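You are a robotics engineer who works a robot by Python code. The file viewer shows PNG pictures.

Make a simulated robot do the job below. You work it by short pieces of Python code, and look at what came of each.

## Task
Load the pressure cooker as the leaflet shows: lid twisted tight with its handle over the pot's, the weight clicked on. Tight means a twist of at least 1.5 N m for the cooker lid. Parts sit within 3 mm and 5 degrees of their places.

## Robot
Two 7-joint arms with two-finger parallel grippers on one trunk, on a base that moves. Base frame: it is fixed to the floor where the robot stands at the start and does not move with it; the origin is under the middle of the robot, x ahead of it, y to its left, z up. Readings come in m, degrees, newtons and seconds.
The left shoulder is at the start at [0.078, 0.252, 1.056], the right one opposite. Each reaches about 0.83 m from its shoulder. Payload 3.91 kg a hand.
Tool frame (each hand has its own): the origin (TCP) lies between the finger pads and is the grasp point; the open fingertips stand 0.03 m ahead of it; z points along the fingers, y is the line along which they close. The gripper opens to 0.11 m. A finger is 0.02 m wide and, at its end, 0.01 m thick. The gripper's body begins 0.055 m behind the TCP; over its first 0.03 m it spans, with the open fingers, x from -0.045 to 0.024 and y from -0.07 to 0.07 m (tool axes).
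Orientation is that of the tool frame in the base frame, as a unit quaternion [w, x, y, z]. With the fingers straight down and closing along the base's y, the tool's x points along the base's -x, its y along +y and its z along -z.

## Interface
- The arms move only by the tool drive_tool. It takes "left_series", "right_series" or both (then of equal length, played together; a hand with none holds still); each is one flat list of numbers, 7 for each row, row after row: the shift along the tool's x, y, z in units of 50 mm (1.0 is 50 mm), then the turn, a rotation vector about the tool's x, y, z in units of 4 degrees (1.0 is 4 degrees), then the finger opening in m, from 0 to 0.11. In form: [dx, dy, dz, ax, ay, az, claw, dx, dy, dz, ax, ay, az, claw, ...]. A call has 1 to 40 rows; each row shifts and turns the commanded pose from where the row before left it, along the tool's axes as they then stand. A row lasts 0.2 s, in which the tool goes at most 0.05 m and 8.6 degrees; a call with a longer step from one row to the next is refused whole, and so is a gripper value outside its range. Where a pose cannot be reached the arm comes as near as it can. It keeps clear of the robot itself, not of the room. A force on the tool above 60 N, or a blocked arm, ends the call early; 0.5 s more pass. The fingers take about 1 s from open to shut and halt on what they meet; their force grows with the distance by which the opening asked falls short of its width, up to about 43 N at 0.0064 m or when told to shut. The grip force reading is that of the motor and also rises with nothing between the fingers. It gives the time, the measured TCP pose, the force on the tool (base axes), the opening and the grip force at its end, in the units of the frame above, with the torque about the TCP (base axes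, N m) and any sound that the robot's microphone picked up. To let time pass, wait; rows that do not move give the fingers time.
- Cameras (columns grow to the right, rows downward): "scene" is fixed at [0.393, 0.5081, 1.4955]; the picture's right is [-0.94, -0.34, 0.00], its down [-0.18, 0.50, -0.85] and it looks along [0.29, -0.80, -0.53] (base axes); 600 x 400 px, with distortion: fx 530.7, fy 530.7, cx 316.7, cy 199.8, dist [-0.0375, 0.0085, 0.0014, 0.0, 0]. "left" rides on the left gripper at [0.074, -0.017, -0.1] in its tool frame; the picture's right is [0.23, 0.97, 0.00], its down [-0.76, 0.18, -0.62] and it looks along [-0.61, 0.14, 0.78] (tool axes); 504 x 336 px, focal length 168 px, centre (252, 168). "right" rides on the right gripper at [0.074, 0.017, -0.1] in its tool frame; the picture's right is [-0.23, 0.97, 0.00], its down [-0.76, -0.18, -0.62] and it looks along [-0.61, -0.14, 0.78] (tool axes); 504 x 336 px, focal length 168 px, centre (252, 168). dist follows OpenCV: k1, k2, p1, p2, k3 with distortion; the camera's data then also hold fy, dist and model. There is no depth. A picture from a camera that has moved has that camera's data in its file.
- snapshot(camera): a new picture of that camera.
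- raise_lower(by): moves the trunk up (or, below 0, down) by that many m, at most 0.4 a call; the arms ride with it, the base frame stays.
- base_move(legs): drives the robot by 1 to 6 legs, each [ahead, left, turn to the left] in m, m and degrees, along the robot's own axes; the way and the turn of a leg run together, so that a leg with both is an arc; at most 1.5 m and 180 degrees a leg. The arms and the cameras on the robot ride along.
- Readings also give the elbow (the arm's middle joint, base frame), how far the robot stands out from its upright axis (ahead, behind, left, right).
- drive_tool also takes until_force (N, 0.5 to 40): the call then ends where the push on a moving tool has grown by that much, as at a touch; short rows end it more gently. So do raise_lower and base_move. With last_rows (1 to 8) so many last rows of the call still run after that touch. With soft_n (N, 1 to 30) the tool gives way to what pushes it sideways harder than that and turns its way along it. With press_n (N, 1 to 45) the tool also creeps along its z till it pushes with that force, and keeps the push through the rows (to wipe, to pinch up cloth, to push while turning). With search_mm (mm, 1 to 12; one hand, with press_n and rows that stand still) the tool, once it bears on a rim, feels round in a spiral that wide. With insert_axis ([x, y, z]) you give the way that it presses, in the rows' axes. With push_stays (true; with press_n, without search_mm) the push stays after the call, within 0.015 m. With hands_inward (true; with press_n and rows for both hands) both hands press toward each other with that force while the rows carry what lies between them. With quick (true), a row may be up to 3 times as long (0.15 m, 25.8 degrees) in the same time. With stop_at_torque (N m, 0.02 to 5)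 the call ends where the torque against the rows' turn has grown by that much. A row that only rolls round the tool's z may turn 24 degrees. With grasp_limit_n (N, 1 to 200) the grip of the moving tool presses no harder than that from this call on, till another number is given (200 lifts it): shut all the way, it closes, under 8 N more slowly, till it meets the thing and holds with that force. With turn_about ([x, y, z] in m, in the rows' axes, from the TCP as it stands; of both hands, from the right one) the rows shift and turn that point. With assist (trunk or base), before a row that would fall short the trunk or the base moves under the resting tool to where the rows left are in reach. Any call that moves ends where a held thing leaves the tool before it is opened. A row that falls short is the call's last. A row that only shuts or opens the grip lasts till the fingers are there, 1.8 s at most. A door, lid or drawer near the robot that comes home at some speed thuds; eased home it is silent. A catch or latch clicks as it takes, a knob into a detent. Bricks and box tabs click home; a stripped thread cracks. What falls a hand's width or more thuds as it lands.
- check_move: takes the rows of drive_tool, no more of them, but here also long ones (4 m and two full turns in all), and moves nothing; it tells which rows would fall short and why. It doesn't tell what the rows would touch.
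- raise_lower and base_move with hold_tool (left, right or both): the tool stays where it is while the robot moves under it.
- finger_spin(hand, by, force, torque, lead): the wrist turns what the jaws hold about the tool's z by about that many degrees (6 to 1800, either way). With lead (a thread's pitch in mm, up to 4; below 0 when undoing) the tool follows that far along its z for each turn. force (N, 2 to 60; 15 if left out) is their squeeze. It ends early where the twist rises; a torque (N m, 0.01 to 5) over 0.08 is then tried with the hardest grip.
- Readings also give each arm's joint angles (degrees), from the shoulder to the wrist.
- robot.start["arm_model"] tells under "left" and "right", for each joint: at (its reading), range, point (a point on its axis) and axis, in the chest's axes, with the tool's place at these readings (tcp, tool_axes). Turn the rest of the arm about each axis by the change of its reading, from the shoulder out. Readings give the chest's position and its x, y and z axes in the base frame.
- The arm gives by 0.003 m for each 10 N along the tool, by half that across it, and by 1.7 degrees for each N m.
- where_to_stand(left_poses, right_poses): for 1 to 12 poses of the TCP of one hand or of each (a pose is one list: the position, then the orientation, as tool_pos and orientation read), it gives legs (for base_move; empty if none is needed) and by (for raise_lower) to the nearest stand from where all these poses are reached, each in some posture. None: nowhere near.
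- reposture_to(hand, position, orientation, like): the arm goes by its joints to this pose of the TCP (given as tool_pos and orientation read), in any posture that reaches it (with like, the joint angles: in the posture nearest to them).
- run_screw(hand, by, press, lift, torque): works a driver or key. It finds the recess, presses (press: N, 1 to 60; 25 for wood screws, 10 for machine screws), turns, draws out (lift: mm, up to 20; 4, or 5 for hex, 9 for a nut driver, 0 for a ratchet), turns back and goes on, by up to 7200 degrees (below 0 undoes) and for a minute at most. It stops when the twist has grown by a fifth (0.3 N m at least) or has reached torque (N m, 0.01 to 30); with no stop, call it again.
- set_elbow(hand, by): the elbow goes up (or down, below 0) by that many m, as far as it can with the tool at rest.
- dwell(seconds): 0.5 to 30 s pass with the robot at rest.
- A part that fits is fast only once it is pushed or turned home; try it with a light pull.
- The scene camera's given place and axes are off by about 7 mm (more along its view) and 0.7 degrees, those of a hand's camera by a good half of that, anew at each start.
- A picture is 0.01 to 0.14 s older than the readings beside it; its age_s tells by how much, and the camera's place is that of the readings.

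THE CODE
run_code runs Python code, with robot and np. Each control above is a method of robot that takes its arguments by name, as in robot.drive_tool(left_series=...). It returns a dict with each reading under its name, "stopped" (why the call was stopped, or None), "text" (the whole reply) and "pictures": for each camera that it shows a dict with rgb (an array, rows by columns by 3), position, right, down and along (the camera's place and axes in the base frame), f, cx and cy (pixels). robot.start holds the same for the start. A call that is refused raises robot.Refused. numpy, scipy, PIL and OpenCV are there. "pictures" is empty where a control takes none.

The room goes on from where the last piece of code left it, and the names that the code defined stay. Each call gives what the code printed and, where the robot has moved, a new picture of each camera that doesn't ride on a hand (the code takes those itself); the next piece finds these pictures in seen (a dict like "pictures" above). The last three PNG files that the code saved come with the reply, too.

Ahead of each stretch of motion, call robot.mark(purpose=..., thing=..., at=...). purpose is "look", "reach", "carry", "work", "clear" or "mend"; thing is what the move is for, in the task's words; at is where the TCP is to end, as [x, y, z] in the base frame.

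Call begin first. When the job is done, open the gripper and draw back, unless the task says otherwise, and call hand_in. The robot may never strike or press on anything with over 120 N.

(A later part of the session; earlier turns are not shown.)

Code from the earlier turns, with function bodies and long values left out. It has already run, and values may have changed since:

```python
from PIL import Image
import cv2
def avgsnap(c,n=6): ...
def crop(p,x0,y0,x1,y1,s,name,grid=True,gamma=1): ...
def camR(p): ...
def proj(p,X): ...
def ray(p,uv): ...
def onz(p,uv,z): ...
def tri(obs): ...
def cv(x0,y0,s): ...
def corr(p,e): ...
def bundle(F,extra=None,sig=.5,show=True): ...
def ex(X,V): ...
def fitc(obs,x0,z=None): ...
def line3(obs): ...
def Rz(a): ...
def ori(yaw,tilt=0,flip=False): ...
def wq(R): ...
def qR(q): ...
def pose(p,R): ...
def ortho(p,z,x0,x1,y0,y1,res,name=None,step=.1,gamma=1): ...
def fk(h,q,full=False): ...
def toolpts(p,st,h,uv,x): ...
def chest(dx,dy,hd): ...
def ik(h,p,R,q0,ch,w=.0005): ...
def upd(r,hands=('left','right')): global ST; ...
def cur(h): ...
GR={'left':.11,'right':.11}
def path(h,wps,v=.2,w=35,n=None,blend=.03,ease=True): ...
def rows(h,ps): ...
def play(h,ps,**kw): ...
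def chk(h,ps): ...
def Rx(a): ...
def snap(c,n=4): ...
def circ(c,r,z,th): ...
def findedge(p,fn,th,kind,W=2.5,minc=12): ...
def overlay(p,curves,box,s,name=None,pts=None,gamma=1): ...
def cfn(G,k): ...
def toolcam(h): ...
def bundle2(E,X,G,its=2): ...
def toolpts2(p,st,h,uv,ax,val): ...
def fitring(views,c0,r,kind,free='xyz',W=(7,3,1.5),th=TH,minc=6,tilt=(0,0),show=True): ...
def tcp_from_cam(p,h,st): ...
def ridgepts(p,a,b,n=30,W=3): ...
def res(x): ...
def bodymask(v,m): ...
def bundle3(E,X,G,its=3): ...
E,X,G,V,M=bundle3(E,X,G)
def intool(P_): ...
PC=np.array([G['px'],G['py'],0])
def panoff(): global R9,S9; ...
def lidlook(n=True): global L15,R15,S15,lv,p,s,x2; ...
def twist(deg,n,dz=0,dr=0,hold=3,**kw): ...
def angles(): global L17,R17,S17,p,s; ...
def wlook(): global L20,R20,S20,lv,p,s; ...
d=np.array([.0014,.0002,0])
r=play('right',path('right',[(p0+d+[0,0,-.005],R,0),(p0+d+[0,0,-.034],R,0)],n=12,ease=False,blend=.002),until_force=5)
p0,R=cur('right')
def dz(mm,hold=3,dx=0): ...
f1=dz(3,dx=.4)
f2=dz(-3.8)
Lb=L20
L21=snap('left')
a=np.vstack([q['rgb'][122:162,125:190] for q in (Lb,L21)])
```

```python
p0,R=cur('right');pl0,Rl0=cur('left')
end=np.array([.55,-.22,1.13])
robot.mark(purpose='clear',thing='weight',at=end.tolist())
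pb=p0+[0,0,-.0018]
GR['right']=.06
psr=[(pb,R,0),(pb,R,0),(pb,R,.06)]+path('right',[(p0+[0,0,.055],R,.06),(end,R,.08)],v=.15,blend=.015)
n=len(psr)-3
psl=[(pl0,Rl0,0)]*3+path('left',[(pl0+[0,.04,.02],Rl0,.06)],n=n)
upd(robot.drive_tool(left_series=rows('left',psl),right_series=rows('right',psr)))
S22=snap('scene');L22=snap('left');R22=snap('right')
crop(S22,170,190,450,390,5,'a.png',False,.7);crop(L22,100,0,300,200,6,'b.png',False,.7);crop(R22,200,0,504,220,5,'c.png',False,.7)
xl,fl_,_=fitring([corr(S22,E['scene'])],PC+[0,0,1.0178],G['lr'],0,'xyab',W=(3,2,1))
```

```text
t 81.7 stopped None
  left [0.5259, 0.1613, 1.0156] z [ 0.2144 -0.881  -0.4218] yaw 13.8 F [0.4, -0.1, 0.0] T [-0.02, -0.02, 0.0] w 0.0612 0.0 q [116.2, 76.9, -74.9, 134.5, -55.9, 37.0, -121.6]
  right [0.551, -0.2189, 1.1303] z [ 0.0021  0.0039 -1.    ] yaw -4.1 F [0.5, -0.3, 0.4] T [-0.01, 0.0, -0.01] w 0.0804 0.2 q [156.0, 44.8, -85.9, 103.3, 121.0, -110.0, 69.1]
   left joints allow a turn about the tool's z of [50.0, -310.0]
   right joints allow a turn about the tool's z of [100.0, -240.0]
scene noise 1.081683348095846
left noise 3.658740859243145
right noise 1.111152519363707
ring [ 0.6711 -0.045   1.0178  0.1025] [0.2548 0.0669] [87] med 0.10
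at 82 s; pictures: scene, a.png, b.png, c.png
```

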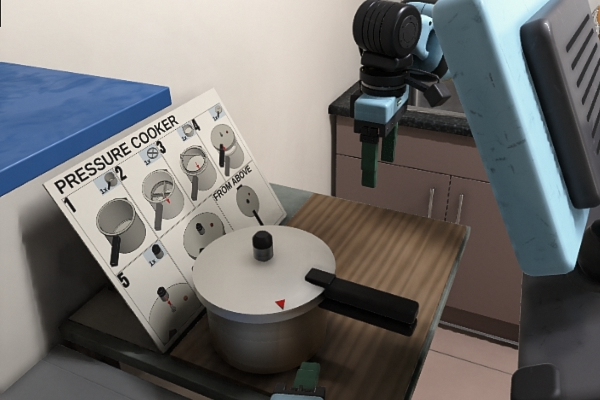

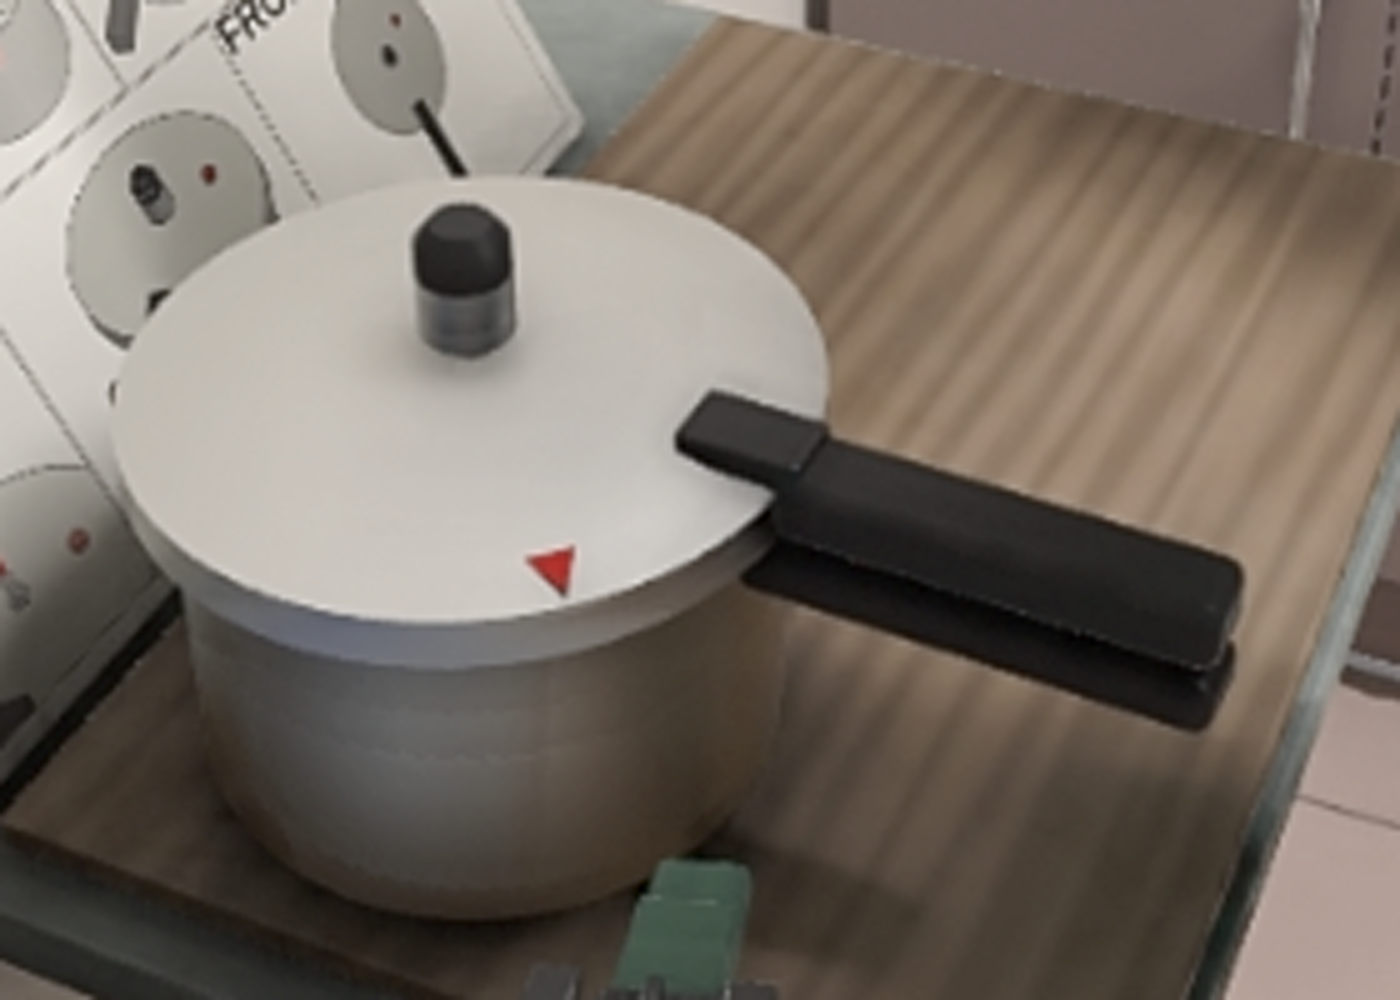

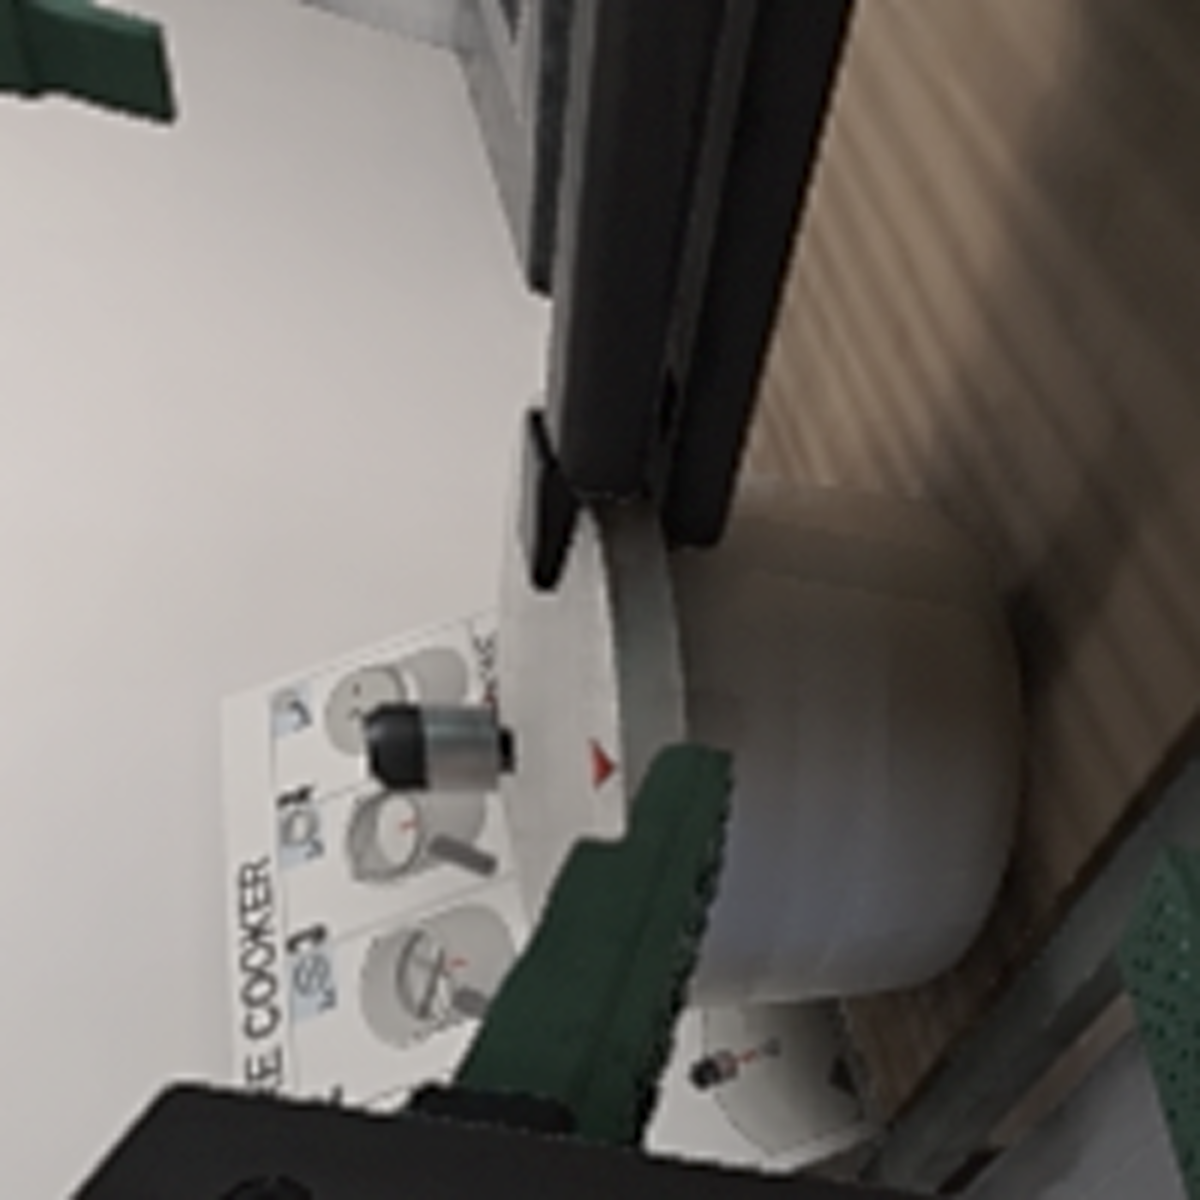

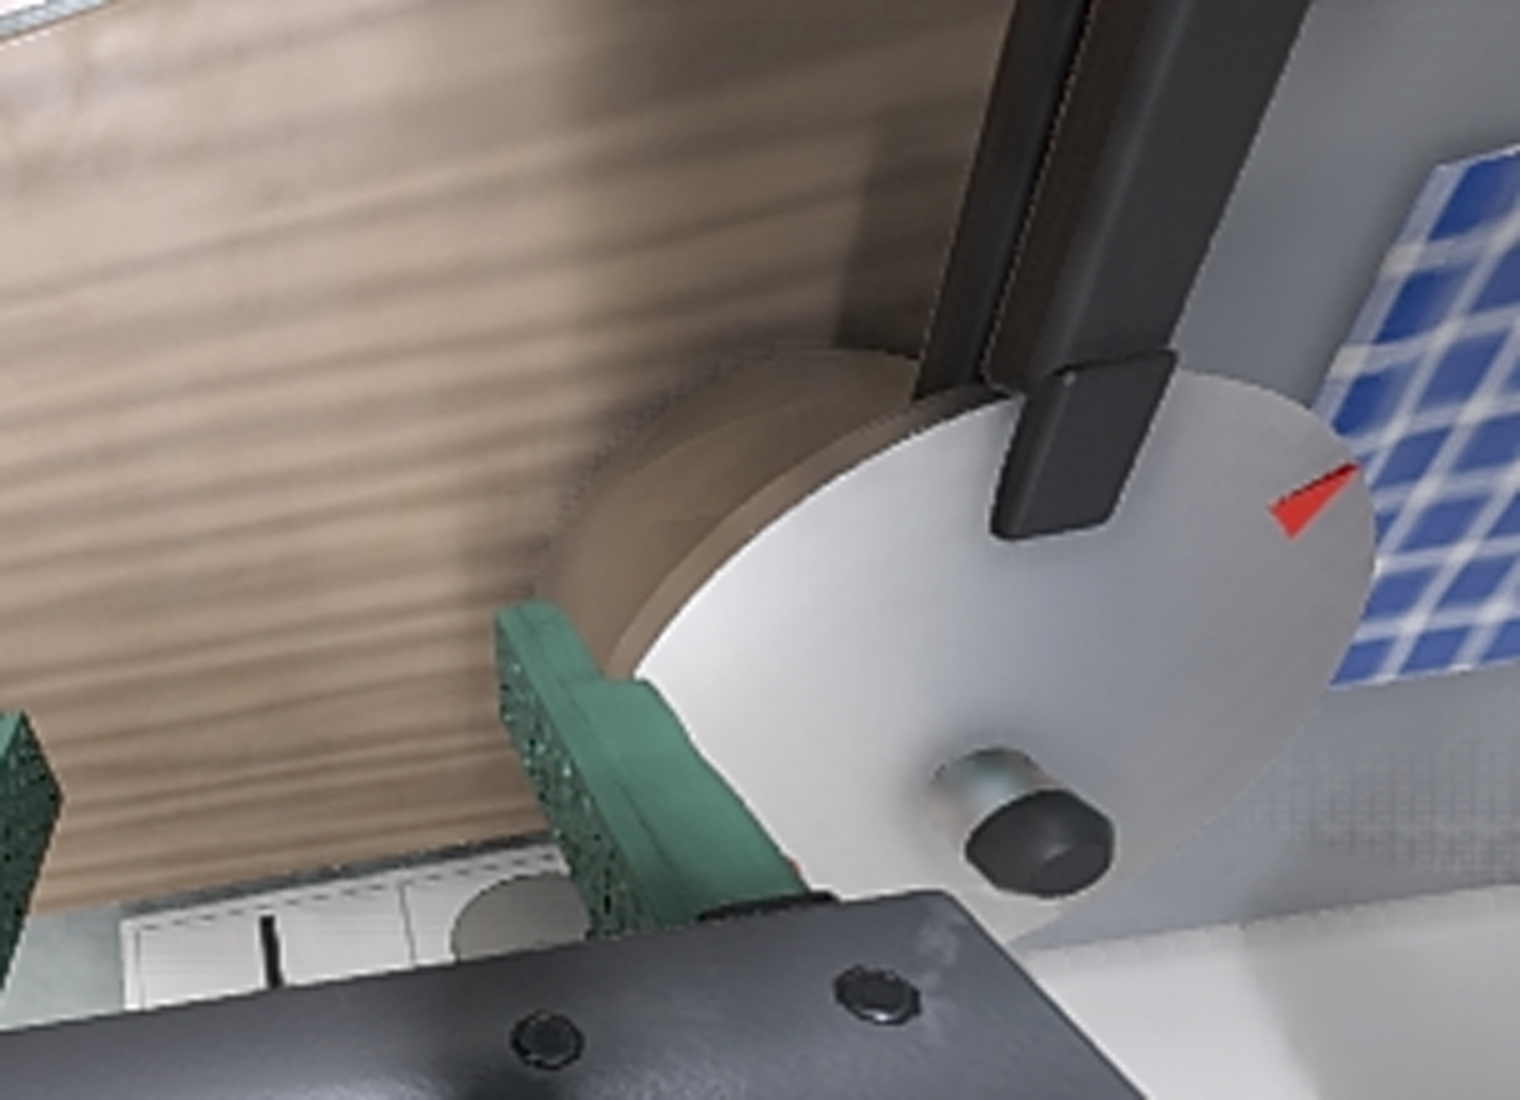

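Request:
hand_in()

```text
Handed in.
```

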